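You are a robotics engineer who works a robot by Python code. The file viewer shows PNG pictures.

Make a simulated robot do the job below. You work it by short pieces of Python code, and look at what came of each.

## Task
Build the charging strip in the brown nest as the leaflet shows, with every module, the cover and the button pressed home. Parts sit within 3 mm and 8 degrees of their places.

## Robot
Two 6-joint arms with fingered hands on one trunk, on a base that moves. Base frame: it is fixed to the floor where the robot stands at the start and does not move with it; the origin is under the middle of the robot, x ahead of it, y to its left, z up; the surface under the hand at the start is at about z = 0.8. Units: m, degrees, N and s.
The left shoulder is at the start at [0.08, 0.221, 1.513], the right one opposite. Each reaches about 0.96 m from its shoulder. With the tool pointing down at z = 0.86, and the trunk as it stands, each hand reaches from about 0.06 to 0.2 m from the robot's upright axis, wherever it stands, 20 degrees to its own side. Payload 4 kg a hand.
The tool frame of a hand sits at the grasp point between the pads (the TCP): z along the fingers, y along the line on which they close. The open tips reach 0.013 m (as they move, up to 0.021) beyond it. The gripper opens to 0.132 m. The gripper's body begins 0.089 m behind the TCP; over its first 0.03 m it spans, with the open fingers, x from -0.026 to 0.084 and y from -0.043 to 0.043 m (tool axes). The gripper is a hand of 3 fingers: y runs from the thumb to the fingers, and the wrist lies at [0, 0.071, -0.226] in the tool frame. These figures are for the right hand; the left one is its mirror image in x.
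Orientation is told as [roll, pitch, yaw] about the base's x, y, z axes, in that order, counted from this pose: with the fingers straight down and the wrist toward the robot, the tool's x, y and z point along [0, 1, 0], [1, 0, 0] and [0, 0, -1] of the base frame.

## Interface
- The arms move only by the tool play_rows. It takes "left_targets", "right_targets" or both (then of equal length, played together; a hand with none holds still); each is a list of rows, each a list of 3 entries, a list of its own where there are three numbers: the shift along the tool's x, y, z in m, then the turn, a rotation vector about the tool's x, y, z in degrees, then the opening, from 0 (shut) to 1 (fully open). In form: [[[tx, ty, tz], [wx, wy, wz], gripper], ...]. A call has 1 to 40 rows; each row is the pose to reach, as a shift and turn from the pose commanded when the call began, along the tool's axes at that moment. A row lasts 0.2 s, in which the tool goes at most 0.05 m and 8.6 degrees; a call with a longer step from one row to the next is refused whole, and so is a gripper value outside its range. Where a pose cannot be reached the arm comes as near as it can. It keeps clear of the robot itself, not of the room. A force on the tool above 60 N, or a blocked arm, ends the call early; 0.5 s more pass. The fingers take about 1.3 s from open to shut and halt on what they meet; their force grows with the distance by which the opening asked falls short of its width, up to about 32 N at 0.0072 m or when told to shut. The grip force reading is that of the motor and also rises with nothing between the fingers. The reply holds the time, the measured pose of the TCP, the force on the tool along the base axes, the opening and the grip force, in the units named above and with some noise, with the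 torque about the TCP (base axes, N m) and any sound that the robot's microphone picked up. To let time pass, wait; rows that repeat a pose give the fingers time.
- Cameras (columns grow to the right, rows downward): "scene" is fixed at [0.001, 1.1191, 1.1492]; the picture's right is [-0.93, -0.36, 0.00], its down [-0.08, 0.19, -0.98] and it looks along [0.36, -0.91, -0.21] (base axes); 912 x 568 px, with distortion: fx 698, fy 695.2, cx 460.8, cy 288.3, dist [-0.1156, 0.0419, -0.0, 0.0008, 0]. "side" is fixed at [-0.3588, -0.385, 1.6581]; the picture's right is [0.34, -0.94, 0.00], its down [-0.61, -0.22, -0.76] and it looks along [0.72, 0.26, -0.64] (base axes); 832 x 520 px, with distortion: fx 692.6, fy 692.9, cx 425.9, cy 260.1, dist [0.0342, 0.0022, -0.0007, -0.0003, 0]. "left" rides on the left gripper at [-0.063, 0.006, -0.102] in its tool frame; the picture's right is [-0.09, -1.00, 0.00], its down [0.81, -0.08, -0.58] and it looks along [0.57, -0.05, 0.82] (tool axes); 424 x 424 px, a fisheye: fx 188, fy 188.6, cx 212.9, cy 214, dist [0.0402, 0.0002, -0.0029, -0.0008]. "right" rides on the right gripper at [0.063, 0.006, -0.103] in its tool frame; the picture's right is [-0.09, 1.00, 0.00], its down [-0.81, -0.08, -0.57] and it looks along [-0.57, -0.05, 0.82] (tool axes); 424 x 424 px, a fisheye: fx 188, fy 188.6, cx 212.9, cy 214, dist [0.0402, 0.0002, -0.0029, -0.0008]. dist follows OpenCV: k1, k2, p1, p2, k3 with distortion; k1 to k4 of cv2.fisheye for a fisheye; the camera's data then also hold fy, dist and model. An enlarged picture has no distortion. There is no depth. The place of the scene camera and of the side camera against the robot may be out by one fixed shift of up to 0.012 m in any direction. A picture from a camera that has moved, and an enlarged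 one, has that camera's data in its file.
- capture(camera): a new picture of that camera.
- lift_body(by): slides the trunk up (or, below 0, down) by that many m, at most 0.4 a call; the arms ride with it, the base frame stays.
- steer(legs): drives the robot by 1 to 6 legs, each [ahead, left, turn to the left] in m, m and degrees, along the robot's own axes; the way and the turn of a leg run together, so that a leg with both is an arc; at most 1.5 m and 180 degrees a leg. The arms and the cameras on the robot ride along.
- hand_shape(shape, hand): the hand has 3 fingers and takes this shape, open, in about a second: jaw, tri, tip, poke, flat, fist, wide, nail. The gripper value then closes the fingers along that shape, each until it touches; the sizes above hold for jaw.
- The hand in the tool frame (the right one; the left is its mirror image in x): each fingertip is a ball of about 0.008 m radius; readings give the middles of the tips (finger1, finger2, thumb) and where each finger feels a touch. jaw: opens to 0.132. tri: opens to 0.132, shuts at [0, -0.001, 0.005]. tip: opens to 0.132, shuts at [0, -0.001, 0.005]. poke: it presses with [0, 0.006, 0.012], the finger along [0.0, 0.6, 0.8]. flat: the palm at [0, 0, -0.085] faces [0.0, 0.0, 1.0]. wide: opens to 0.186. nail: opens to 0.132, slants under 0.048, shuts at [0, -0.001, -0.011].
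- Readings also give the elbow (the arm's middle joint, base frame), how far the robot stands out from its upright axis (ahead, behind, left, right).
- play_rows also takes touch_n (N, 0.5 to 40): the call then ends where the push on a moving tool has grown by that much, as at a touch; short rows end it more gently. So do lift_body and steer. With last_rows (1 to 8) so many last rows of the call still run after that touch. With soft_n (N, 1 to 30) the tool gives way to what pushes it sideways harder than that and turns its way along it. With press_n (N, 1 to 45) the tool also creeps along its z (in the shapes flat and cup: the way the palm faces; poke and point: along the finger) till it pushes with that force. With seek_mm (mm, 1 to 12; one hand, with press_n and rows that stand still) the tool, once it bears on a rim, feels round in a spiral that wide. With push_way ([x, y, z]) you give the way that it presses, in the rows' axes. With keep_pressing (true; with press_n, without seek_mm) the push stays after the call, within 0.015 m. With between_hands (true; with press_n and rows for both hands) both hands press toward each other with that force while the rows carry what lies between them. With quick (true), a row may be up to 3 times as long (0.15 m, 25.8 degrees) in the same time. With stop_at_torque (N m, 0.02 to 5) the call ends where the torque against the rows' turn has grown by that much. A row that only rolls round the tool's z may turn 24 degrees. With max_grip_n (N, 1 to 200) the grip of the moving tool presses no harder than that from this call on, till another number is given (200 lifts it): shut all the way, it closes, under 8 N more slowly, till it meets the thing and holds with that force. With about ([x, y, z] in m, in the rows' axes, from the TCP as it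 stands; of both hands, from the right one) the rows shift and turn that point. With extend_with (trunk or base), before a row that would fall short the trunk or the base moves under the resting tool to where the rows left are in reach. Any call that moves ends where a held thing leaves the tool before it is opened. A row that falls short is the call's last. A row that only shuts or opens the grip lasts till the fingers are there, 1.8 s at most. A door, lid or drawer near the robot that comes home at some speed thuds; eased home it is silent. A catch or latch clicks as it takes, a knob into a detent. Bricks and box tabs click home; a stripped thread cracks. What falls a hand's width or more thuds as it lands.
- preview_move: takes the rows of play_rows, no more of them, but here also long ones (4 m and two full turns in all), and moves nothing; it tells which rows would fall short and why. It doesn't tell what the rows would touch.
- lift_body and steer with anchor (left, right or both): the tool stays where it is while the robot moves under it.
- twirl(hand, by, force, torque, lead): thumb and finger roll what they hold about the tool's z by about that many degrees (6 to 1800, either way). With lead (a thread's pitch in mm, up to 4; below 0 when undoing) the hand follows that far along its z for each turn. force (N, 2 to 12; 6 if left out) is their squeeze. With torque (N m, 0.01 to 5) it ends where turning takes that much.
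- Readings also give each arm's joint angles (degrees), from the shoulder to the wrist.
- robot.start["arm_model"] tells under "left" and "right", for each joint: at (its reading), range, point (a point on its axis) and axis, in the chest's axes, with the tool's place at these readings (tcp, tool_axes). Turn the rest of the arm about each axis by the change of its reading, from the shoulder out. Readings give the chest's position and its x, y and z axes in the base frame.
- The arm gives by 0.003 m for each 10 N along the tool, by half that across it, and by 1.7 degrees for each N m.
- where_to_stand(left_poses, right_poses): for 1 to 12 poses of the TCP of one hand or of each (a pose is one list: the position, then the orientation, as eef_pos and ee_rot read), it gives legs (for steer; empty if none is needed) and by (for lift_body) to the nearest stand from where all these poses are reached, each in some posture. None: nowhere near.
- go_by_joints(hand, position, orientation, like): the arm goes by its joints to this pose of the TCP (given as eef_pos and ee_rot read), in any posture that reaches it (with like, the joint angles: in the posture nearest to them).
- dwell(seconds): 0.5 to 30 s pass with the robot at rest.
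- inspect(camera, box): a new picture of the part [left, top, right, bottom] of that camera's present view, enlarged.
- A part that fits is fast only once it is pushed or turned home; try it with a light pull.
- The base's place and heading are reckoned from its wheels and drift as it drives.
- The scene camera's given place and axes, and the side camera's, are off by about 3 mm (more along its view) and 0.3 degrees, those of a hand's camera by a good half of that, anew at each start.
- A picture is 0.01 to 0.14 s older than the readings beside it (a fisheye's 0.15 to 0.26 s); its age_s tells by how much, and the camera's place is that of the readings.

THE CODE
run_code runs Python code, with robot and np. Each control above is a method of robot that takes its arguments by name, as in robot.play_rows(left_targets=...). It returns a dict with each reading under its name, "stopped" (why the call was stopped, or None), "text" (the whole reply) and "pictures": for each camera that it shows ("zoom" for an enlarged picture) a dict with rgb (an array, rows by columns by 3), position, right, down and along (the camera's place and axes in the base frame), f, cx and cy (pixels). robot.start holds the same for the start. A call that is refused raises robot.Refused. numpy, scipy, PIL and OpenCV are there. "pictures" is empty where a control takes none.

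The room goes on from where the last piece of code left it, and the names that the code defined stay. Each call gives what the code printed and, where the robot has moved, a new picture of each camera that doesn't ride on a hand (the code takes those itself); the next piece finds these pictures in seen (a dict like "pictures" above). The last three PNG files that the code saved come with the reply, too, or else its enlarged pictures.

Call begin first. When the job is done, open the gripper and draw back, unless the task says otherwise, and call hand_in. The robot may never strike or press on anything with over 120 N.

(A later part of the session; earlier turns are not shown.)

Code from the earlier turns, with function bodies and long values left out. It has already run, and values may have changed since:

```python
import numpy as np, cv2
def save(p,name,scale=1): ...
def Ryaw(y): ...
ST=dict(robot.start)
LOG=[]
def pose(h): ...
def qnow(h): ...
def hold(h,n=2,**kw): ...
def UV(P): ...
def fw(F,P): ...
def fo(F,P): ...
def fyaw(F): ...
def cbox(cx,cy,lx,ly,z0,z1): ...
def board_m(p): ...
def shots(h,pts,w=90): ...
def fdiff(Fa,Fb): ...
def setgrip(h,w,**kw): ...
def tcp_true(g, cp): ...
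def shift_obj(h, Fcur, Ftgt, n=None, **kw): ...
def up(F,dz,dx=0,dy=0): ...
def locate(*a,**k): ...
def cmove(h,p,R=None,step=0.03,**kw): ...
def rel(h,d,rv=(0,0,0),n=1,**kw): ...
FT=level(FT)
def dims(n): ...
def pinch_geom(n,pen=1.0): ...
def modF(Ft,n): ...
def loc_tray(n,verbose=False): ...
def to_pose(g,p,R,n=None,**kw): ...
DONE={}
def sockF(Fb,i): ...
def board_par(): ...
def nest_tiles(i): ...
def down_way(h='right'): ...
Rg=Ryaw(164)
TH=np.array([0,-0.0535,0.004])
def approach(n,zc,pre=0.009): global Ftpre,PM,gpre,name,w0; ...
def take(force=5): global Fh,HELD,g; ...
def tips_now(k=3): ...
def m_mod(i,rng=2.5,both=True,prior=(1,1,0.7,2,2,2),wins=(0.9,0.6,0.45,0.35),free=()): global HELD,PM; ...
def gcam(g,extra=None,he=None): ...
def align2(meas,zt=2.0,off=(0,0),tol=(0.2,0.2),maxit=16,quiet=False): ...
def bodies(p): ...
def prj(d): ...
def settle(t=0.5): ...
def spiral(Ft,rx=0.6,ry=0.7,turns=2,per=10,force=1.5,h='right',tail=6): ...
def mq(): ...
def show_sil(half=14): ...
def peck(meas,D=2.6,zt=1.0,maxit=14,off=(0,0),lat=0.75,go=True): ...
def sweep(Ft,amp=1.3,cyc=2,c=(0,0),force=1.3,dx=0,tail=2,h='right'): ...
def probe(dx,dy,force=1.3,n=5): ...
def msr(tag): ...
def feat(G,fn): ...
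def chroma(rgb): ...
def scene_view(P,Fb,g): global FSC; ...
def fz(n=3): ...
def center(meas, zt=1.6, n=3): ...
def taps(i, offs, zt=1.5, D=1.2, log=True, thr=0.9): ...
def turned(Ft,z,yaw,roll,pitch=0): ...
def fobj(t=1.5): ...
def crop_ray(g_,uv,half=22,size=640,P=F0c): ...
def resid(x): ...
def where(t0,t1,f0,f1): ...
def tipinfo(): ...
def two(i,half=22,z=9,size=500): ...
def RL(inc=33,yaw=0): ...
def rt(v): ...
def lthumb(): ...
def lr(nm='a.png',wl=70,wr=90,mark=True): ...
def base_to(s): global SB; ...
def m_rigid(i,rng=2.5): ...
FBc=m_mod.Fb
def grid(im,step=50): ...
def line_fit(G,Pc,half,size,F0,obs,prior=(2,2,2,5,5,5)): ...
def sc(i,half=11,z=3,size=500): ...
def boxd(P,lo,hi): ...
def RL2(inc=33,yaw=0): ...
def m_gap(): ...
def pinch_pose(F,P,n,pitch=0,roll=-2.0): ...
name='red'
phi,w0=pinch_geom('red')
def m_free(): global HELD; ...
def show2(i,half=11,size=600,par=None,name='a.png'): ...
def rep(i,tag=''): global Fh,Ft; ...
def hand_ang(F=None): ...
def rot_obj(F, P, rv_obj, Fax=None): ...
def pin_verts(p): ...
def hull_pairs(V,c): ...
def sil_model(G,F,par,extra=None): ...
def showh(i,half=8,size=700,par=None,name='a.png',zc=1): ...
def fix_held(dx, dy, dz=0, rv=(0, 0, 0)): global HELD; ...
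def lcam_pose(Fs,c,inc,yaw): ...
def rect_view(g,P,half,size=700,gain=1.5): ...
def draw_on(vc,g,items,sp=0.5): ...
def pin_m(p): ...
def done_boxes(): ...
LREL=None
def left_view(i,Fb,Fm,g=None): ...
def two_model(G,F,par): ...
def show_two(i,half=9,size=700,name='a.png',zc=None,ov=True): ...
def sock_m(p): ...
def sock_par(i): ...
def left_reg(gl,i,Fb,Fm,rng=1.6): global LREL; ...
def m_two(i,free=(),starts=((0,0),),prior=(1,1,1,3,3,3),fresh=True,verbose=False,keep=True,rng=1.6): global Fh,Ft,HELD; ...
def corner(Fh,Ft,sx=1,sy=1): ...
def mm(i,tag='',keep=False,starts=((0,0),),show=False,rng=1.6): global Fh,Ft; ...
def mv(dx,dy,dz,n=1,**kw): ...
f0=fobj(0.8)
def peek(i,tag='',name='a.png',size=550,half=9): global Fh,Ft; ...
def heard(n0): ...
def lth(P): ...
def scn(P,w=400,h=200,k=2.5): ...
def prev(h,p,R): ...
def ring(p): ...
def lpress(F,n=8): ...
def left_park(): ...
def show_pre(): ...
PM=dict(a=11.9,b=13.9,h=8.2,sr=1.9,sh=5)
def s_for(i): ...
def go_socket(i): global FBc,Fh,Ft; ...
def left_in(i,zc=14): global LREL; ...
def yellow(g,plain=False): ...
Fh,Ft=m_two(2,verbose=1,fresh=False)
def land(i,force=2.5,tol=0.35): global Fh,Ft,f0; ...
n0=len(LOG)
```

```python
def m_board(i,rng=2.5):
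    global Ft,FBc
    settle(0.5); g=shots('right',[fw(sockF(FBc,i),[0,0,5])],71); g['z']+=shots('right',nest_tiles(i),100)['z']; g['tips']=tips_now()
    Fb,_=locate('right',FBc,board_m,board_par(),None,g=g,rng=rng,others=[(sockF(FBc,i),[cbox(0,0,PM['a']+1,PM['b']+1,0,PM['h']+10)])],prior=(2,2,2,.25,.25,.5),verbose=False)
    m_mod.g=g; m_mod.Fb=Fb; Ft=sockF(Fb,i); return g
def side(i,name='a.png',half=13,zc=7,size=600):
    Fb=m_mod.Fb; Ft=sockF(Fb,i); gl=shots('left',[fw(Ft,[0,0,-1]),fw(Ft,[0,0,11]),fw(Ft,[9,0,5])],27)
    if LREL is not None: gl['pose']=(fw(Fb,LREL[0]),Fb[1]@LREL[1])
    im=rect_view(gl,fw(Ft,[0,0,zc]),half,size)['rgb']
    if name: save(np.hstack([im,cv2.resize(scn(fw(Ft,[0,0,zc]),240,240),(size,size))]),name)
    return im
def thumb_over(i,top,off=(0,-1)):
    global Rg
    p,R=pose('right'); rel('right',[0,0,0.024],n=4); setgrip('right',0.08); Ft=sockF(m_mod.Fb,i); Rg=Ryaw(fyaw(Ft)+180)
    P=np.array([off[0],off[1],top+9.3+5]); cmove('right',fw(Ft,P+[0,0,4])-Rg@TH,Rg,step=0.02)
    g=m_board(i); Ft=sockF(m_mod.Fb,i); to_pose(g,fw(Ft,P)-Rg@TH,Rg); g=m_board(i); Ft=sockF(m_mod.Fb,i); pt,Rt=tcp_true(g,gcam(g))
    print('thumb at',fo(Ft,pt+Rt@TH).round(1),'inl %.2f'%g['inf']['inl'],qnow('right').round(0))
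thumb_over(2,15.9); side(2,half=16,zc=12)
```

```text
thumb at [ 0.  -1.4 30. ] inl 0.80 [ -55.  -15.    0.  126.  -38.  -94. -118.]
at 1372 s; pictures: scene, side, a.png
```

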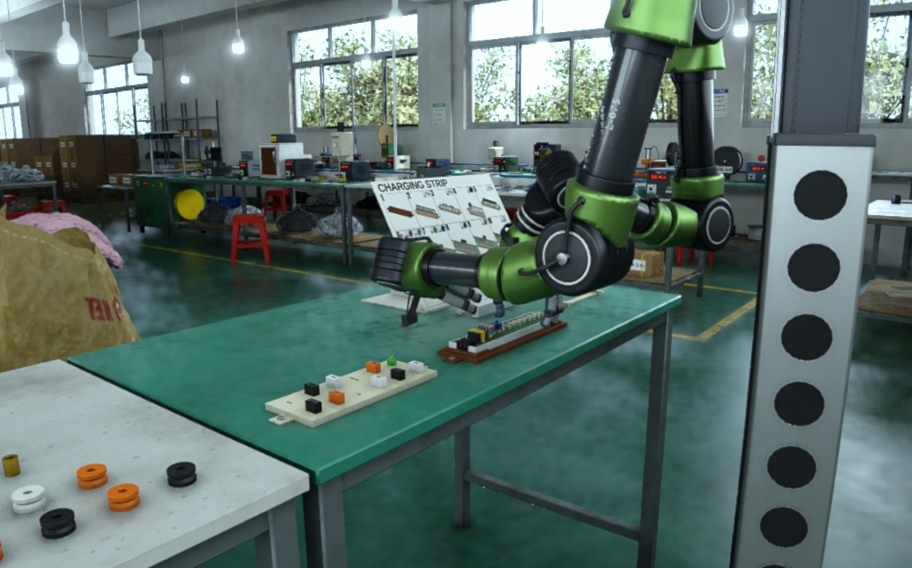

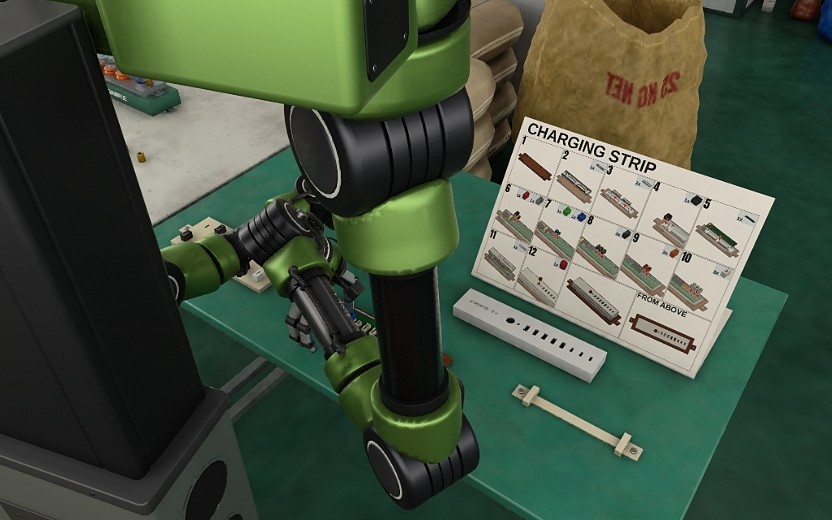

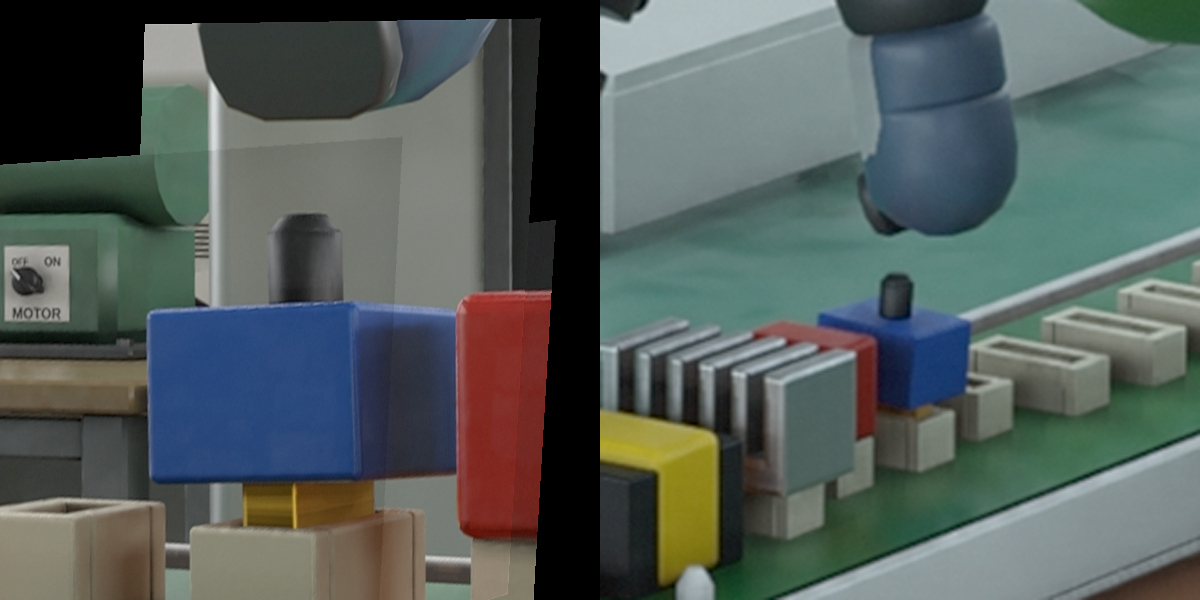

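```python
TH=np.array([0,-0.0485,0.004])
def thumb_down(i,force=14,n=9):
    n0=len(LOG); r=rel('right',[0,0,-0.011],n=8,touch_n=2); z0=ST['right_eef_pos'][2]
    hold('right',n,press_n=force,push_way=down_way()); print('sank %.1f'%((z0-ST['right_eef_pos'][2])*1e3),'F',ST['right_force'],heard(n0)); return heard(n0)
mv(-0.4,5.2,0,n=2); thumb_down(2); side(2,half=16,zc=10)
```

```text
STOPPED: stopped in row 8 (right hand): the force on the tool changed by as much as was asked; the commanded pose now lies on the row's line, as far along as the tool go
  >> heard: snap
sank 7.0 F [0.3, 0.0, 13.3] ['snap']
at 1377 s; pictures: scene, side, a.png
```

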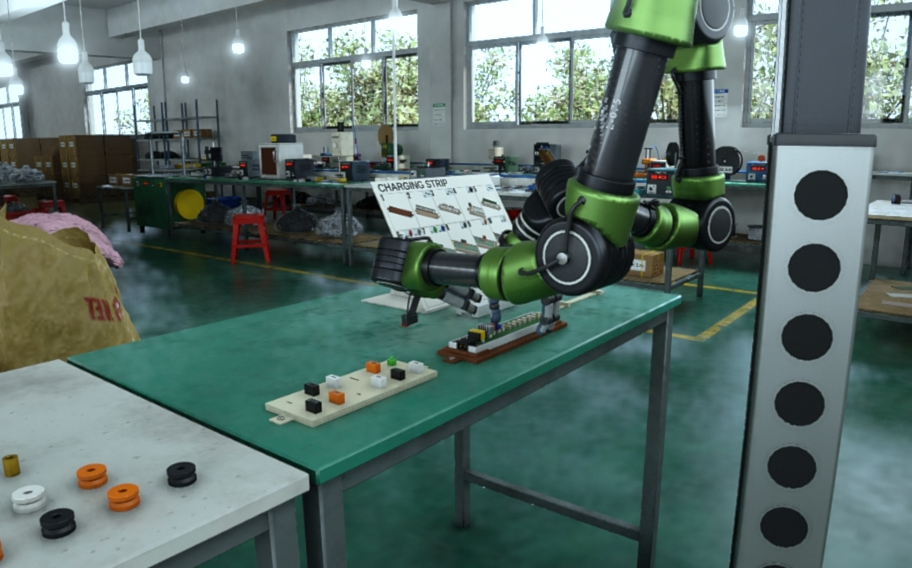

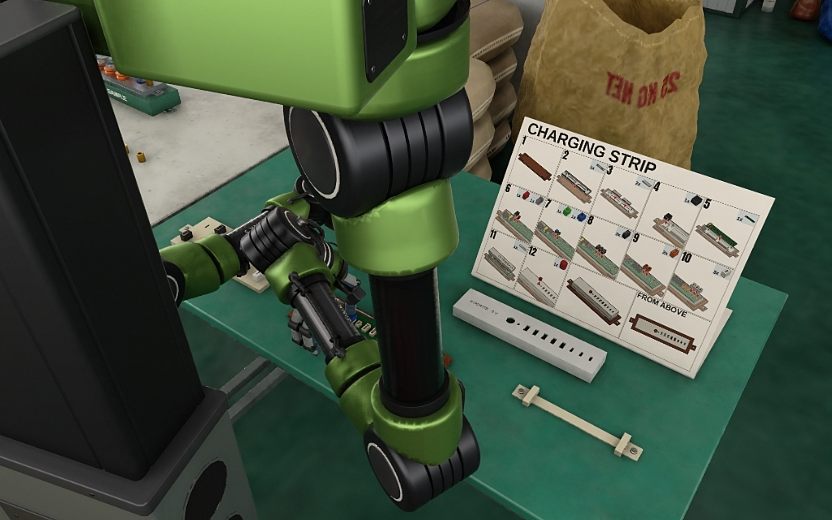

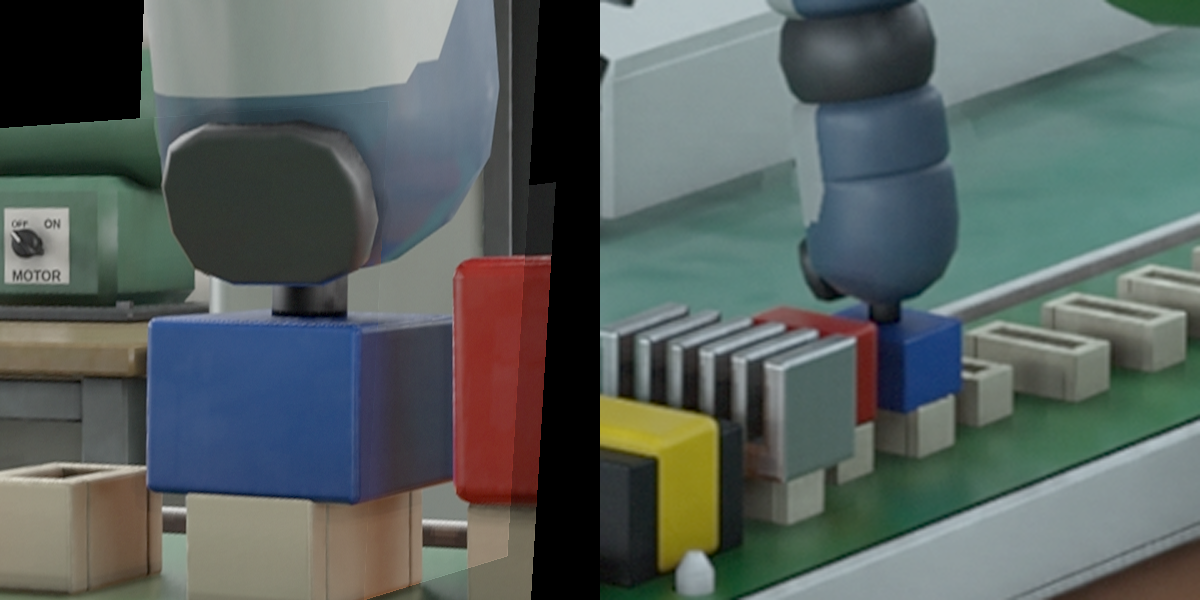

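```python
def finish(i):
    rel('right',[0,0,0.012],n=3); rel('right',[0,0,0.015],n=2); DONE[i]=name; settle(0.5); side(i,'b.png',half=14,zc=6,size=450)
def to_tray(n):
    phi,w0_=pinch_geom(n); p,R=pose('right'); rel('right',[0,0,max(0.002,0.89-p[2])],n=2); setgrip('right',w0_+0.009,max_grip_n=200)
    left_park(); base_to(0.15 if UV(modF(FT,n)[0])[1]>0.42 else 0.13)
finish(2); to_tray('green'); approach('green',9.0); tipinfo(); PM=dict(zip('abh',dims('green'))); show_pre()
```

```text
base [0.043, 0.1309, -0.3]
tray [ 1.6  1.2  0.3  0.1  0.1 -0.1] 0.49
tcp err (obj axes) [-0.04  0.32  0.76] 0.54
right [0.4751 0.1974 0.8245] [0.3, 0.0, -169.5] F [0.3, -0.3, 0.4] M [0.01, -0.01, -0.01] op 0.0188 gf 0.2 q [-44.5, 2.5, 0.0, 102.2, -22.4, -71.1, -145.3] ch [0.0437, 0.1323, 1.374]
   op 0.0188 gf 0.2 [[11.7, 17.0, 5.2], [-11.9, 16.9, 5.3], [0.1, -18.1, 4.5]] None [-0.2, -0.12, -0.02]
at 1401 s; pictures: scene, side, b.png, a.png
```

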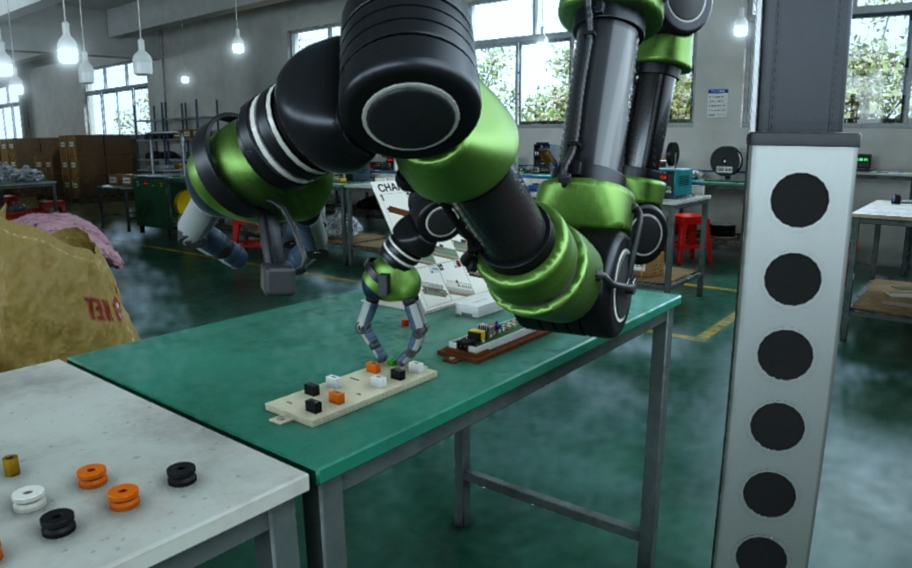

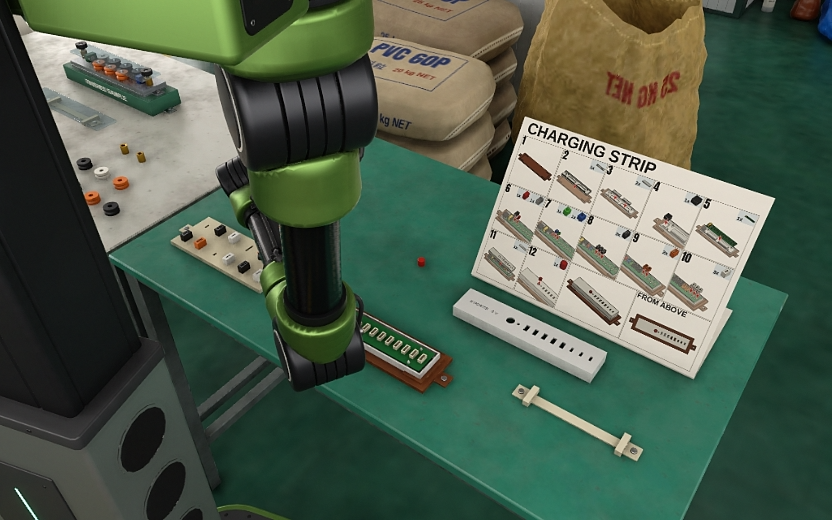

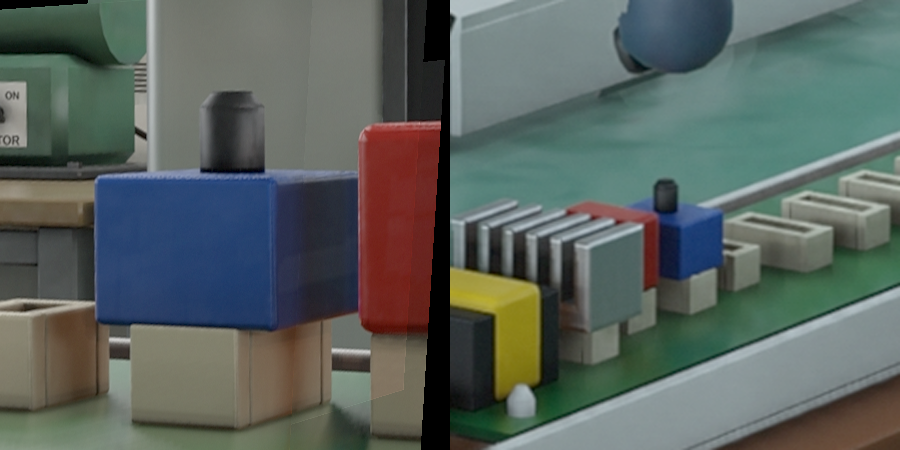

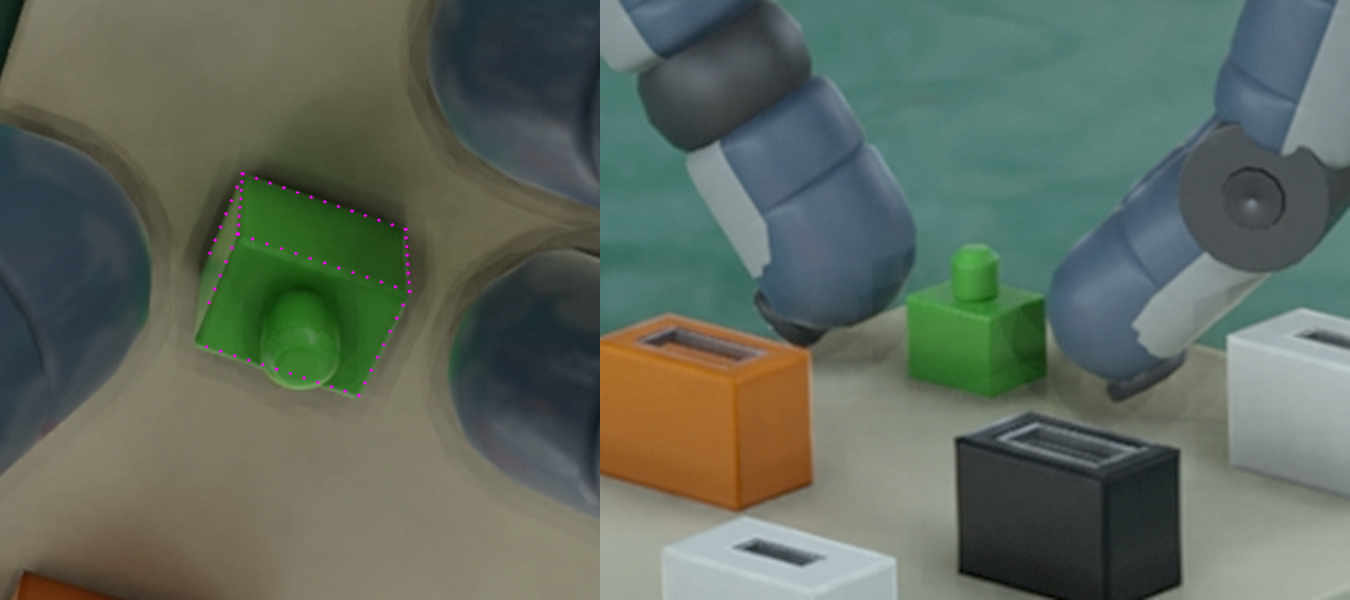

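```python
rel('right',[0,0,-0.0013]); print(fobj(0.8)); Ftpre,gpre=loc_tray(name)
PM=dict(a=8.9,b=11.9,h=8.0,sr=2.5,sh=5); take(4); tipinfo()
import shutil; shutil.copy('a.png','b.png')
assert ST['right_opening']>0.004
go_socket(3); left_in(3)
PR=dict(a=9,b=12,h=8.1,r=0.3,pa=3,pb=6,pl=5,c=0.95,cz=0.9)
Fh,Ft=m_rigid(3); shift_obj('right',Fh,up(Ft,7,1.0))
Fh,Ft=m_two(3,verbose=3); show_two(3,half=11)
```

```text
[0.21 0.49 1.67]
  pos [0.4754 0.1982 0.8229] F [0.2, -0.2, 1.0] M [0.01, 0.02, 0.0] op 0.0075 gf 3.9 touch [None, [-0.0103, 0.0075, 0.0085], [-0.0035, -0.0055, 0.0043]]
  pos [0.4755 0.1998 0.8343] F [-0.4, -0.8, 0.3] M [0.02, 0.01, 0.02] op 0.007 gf 3.9 touch [None, [-0.0077, 0.0059, 0.0062], [-0.0042, -0.0049, 0.0053]]
in hand vs nominal [ 0.4  -0.32 -0.11  0.47 -0.18 -0.77] inl 1.00
   op 0.007 gf 4.4 [[11.7, 8.5, 4.1], [-12.3, 12.8, 5.0], [0.7, -11.1, 4.0]] [None, [-0.0075, 0.0054, 0.0062], [-0.0044, -0.0045, 0.0049]] [-0.04, -0.17, -0.02]
base [0.0112, 0.0345, -0.3]
hover [ 1.41 -0.36 18.98 -0.18  0.12  0.32] 0.84
right [ 0.3656 -0.0131  0.8658] [-0.4, -0.1, -168.4] F [0.2, -0.1, -1.2] M [0.0, 0.03, 0.02] op 0.0075 gf 3.9 q [-37.4, -16.7, 0.0, 127.7, -16.4, -74.5, -155.2] ch [0.0105, 0.0363, 1.3742]
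left [ 0.4504 -0.0878  0.8534] [61.9, -0.1, 148.0] F [-0.2, -1.2, 0.3] M [0.02, 0.01, 0.02] op 0.0106 gf 0.0 q [-18.3, 7.3, 0.0, 81.4, -113.5, 61.4, -8.4] ch [0.0108, 0.034, 1.375]
    218 [111, 145] 0.9 0.037 [-0.39  0.18  7.06  2.4   0.68 -1.51] [0.03 0.05 0.02 0.39 0.37 0.43] {}
    218 [111, 145] 0.9 0.037 [-0.38  0.17  7.06  2.38  0.67 -1.5 ] [0.03 0.06 0.02 0.39 0.37 0.43] {}
    217 [111, 145] 0.89 0.037 [-0.39  0.18  7.06  2.39  0.68 -1.51] [0.03 0.06 0.02 0.39 0.37 0.43] {}
at 1428 s; pictures: scene, side, b.png, a.png
```

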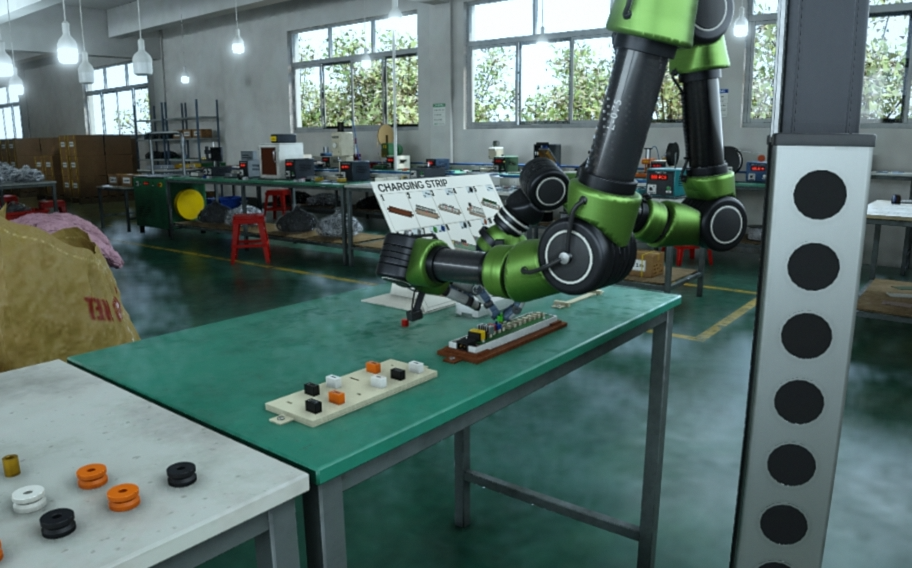

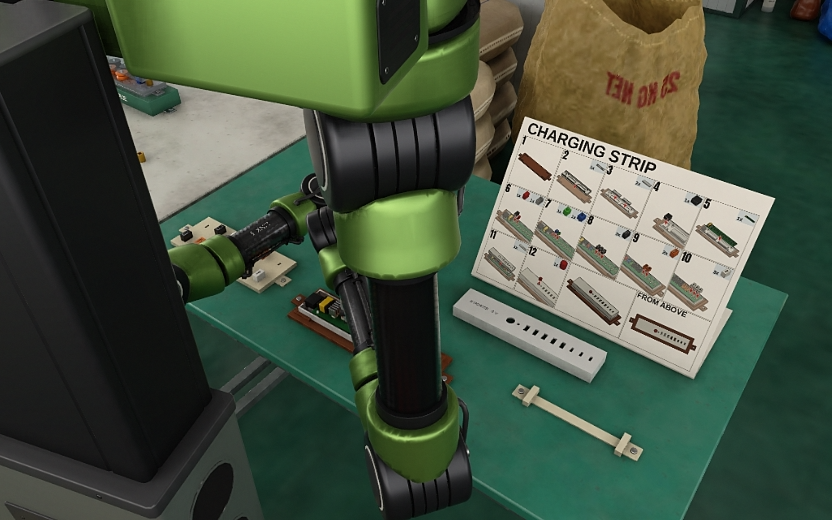

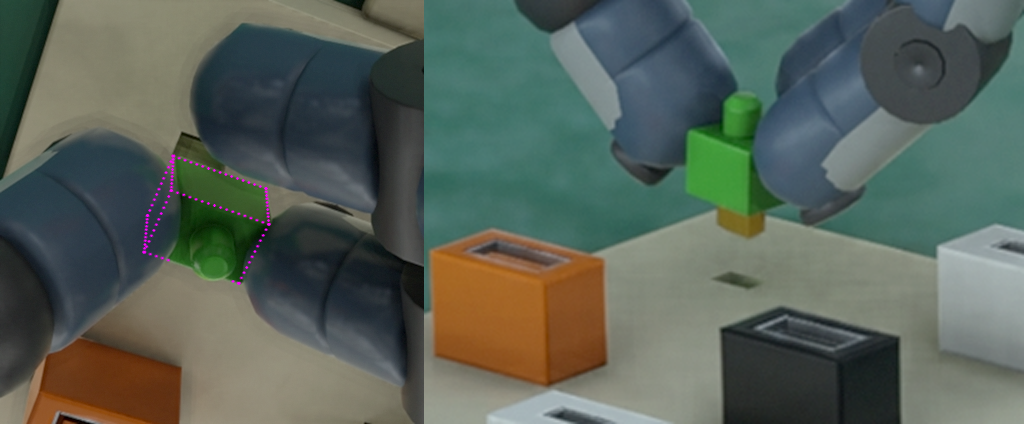

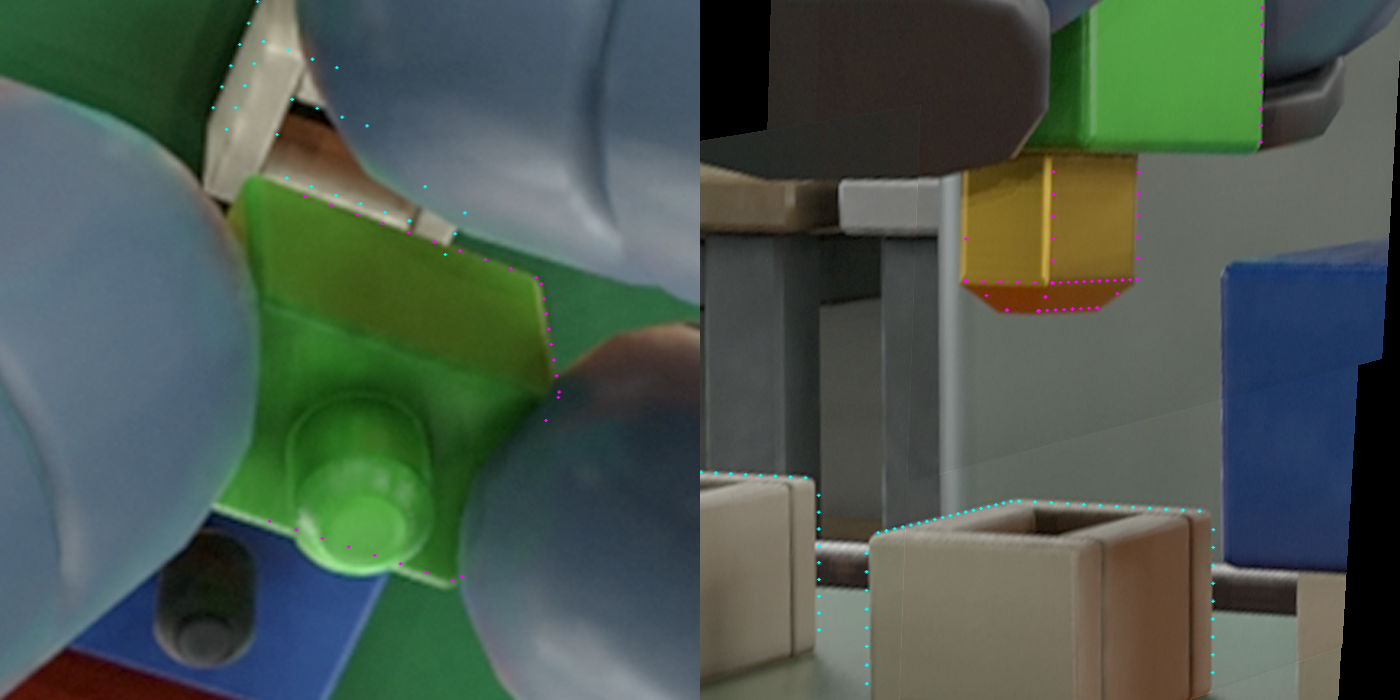

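```python
def land(i,tol=0.35,name='a.png'):
    global Fh,Ft,f0
    Fh,Ft=m_rigid(i); shift_obj('right',Fh,up(Ft,3.0))
    Fh,Ft,ok=align2(lambda:m_rigid(i),zt=1.2,tol=(tol,tol),maxit=8,quiet=True); d=fdiff(Ft,Fh); f0=fobj(0.8)
    mv(-d[0],-d[1],-(d[2]+0.8),n=2); peek(i,'landed',name); return fdiff(Ft,Fh)
n0=len(LOG); d=land(3)
```

```text
aligned 2 [-0.17  0.17  0.86  0.17  0.25 -0.01]
landed rigid [-0.53 -0.38 -0.    0.17  0.31 -0.04] F [0.08 0.14 1.96] op 0.0078 gf 4.0
at 1435 s; pictures: scene, side, a.png
```

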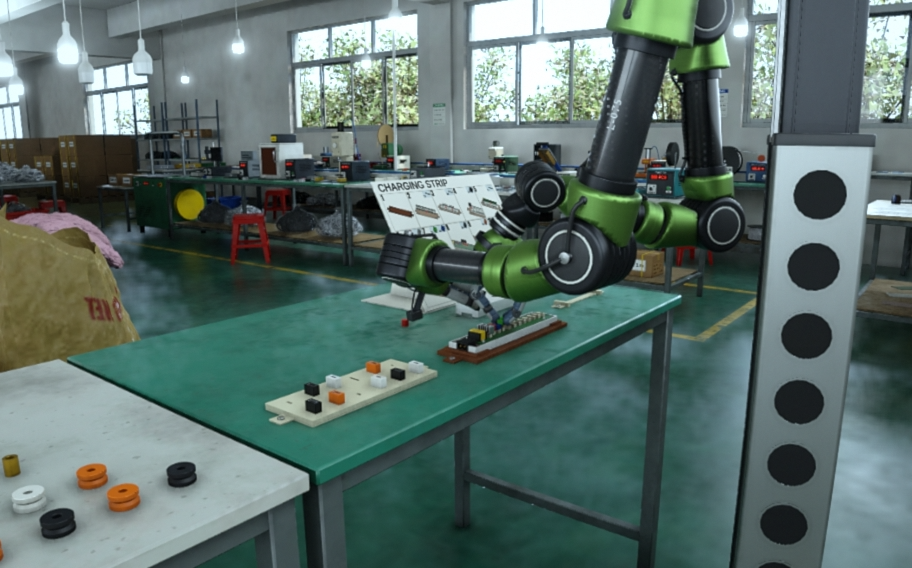

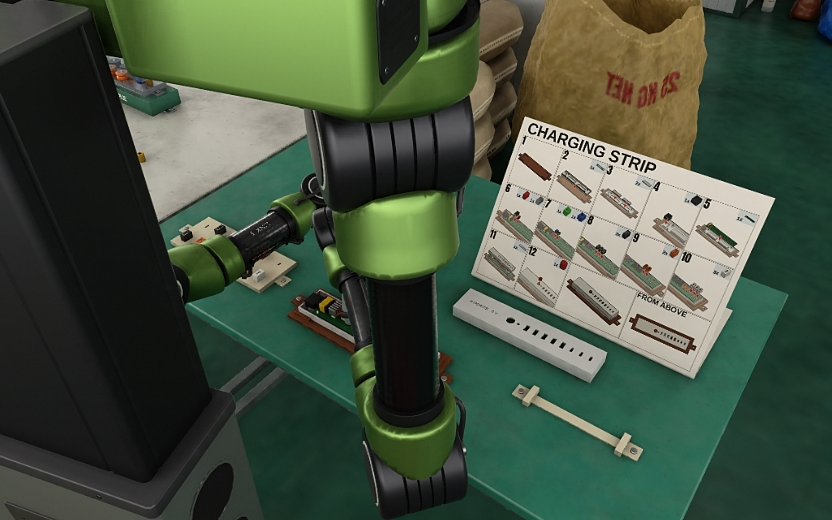

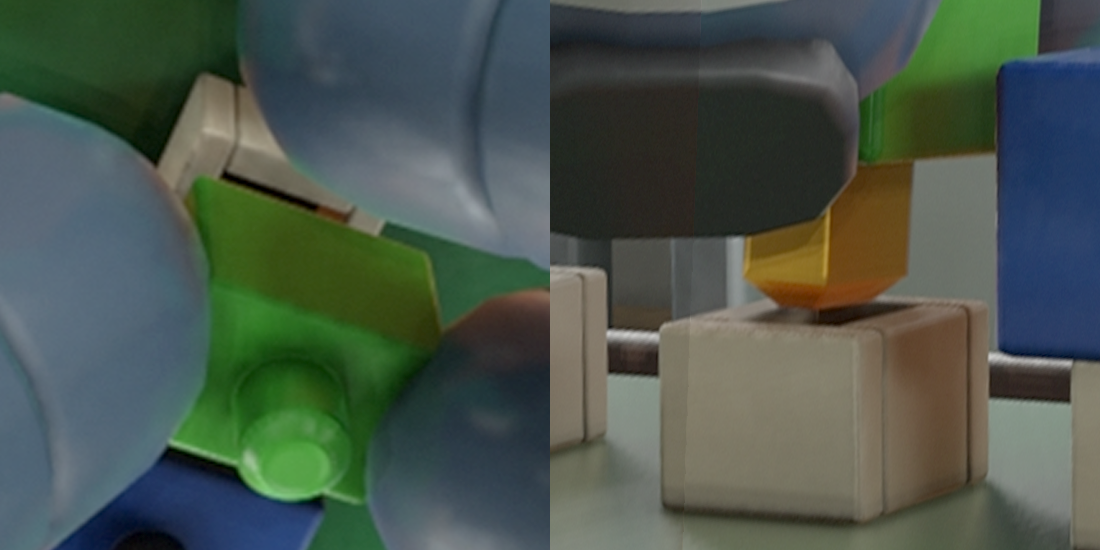

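```python
def push(i,force,gr,n=8,name='a.png',gain=1.0):
    d=fdiff(Ft,Fh); setgrip('right',0.0 if w0<0.013 else w0-0.012,max_grip_n=gr); probe(-gain*d[0],-gain*d[1],force=force,n=n); peek(i,'%gN'%force,name); tipinfo()
push(3,7,8); print(heard(n0))
```

```text
7N rigid [ 0.33  0.31 -3.07  0.23  0.37 -0.02] F [ 0.18 -0.06  4.77] op 0.006 gf 8.5
   op 0.006 gf 8.5 [[12.2, 5.1, 4.1], [-11.7, 10.8, 4.8], [0.2, -11.0, 4.0]] [None, [-0.0091, 0.0062, 0.0045], [-0.0024, -0.0055, 0.0047]] [-0.12, -0.15, 4.77]
[]
at 1440 s; pictures: scene, side, a.png
```

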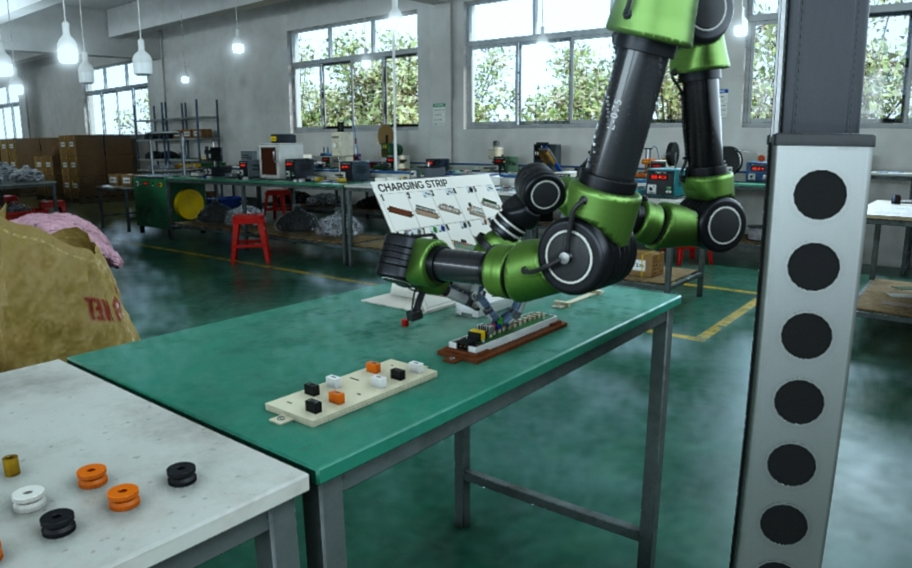

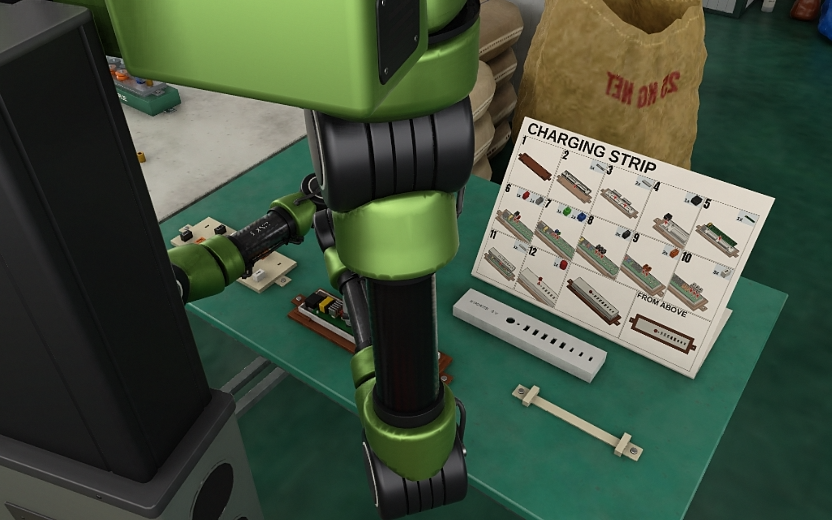

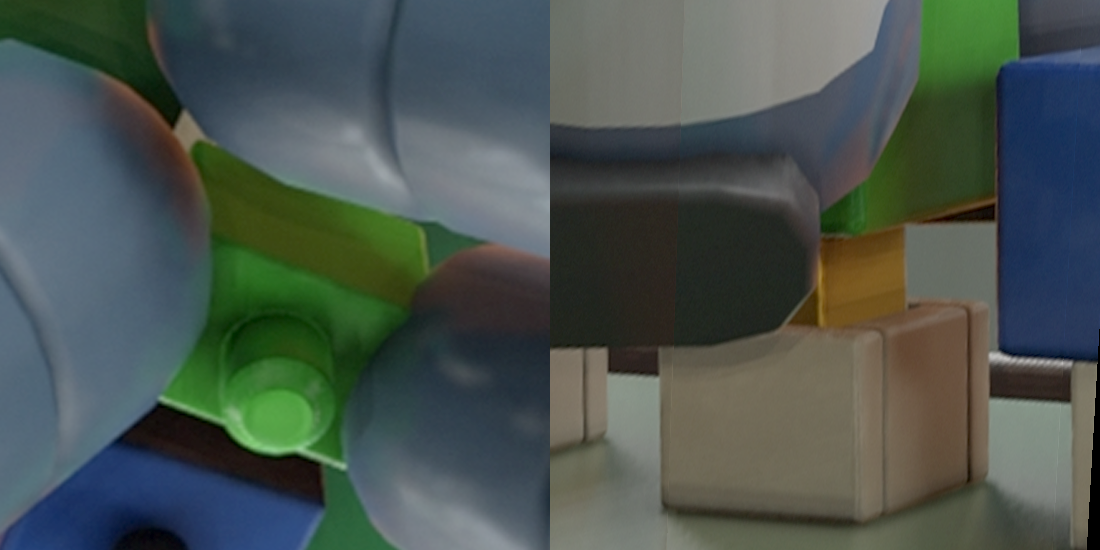

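```python
def release(i,name='b.png'):
    hold('right',3,max_grip_n=4); mv(0,0,1.3); setgrip('right',w0+0.008,max_grip_n=200); peek(i,'open',name)
push(3,7,8,n=4,gain=0.7); release(3); print(heard(n0))
thumb_over(3,15.2,off=(0,-0.5)); side(3,half=16,zc=12)
```

```text
7N rigid [-0.34  0.36 -3.74  0.17  0.39 -0.03] F [-0.35  0.    5.99] op 0.0061 gf 8.2
   op 0.0061 gf 8.2 [[12.2, 5.1, 4.1], [-11.6, 9.8, 4.2], [0.2, -11.0, 4.0]] [None, [-0.0088, 0.0046, 0.0039], [-0.0026, -0.0046, 0.0038]] [0.09, 0.34, 5.99]
open rigid [ 0.05  0.35 -5.02  0.19  0.26 -0.01] F [-0.11 -0.1   0.06] op 0.0183 gf 0.0
[]
thumb at [-0.1 -1.  29.4] inl 0.82 [ -54.  -16.    0.  126.  -37.  -93. -119.]
at 1456 s; pictures: scene, side, b.png, a.png
```

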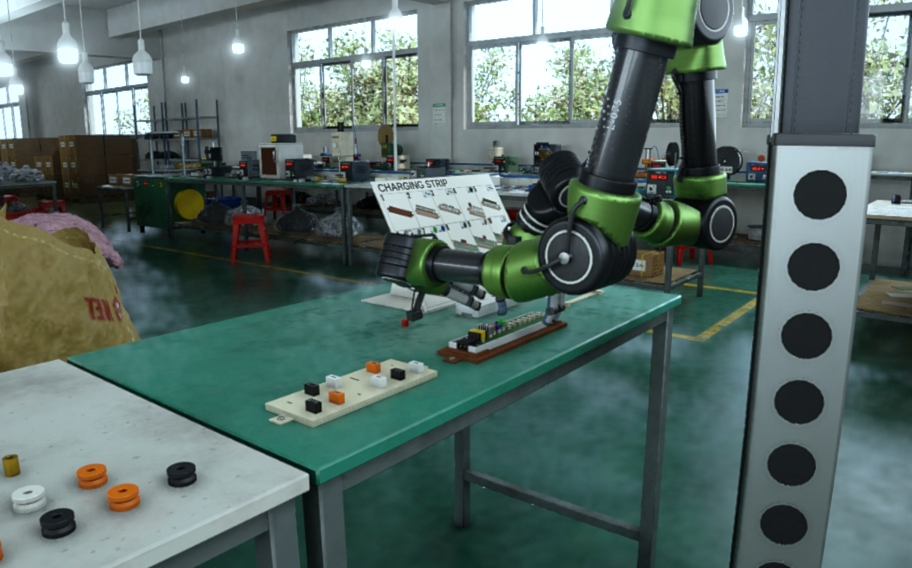

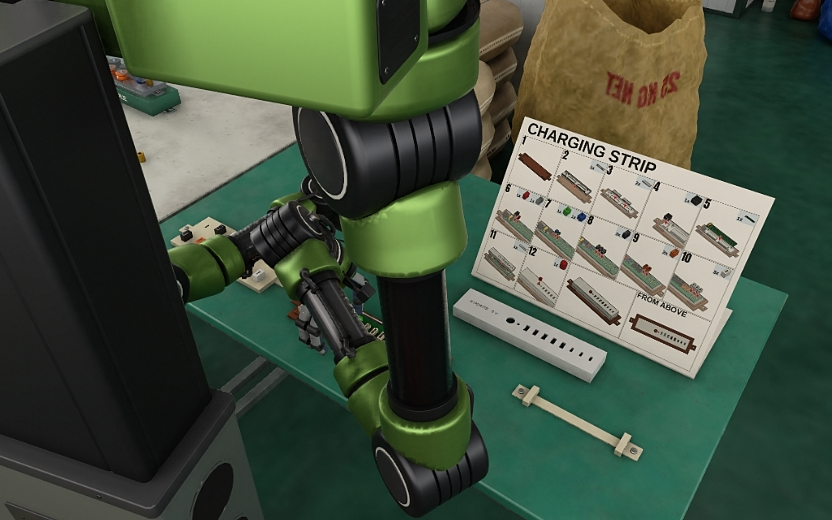

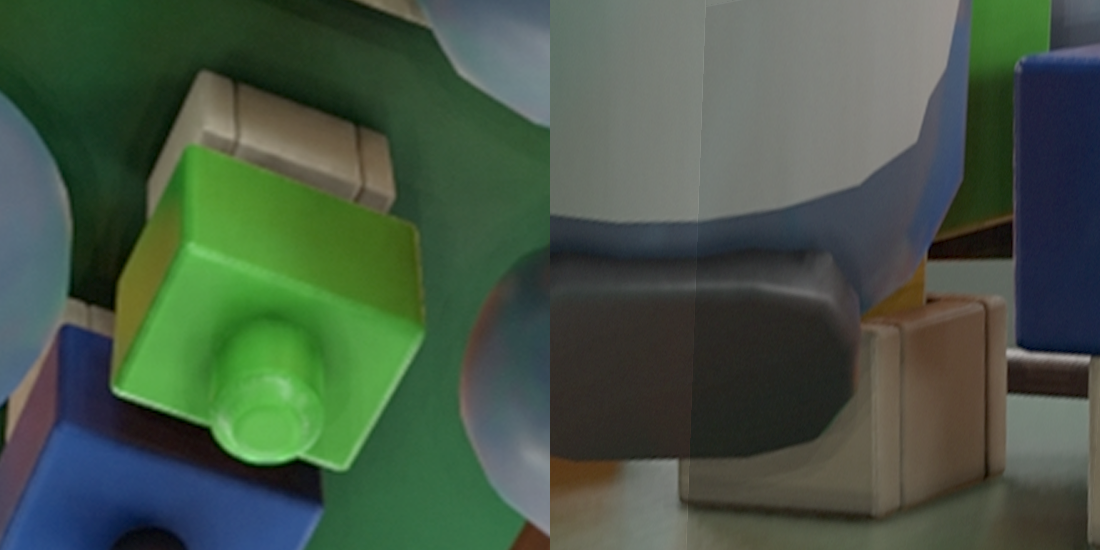

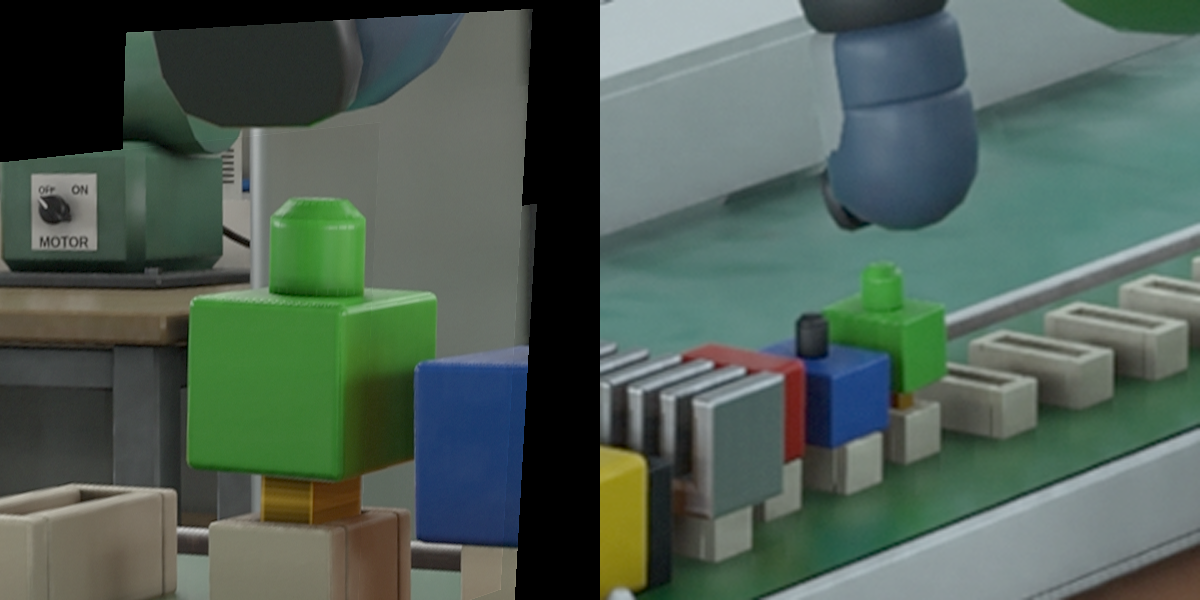

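```python
mv(-1.6,1.6,0,n=1); h_=thumb_down(3); side(3,half=16,zc=10)
if 'snap' in h_: finish(3)
```

```text
STOPPED: stopped in row 7 (right hand): the force on the tool changed by as much as was asked; the commanded pose now lies on the row's line, as far along as the tool go
  >> heard: snap
sank 4.7 F [0.2, -0.4, 13.7] ['snap']
at 1463 s; pictures: scene, side, a.png, b.png
```

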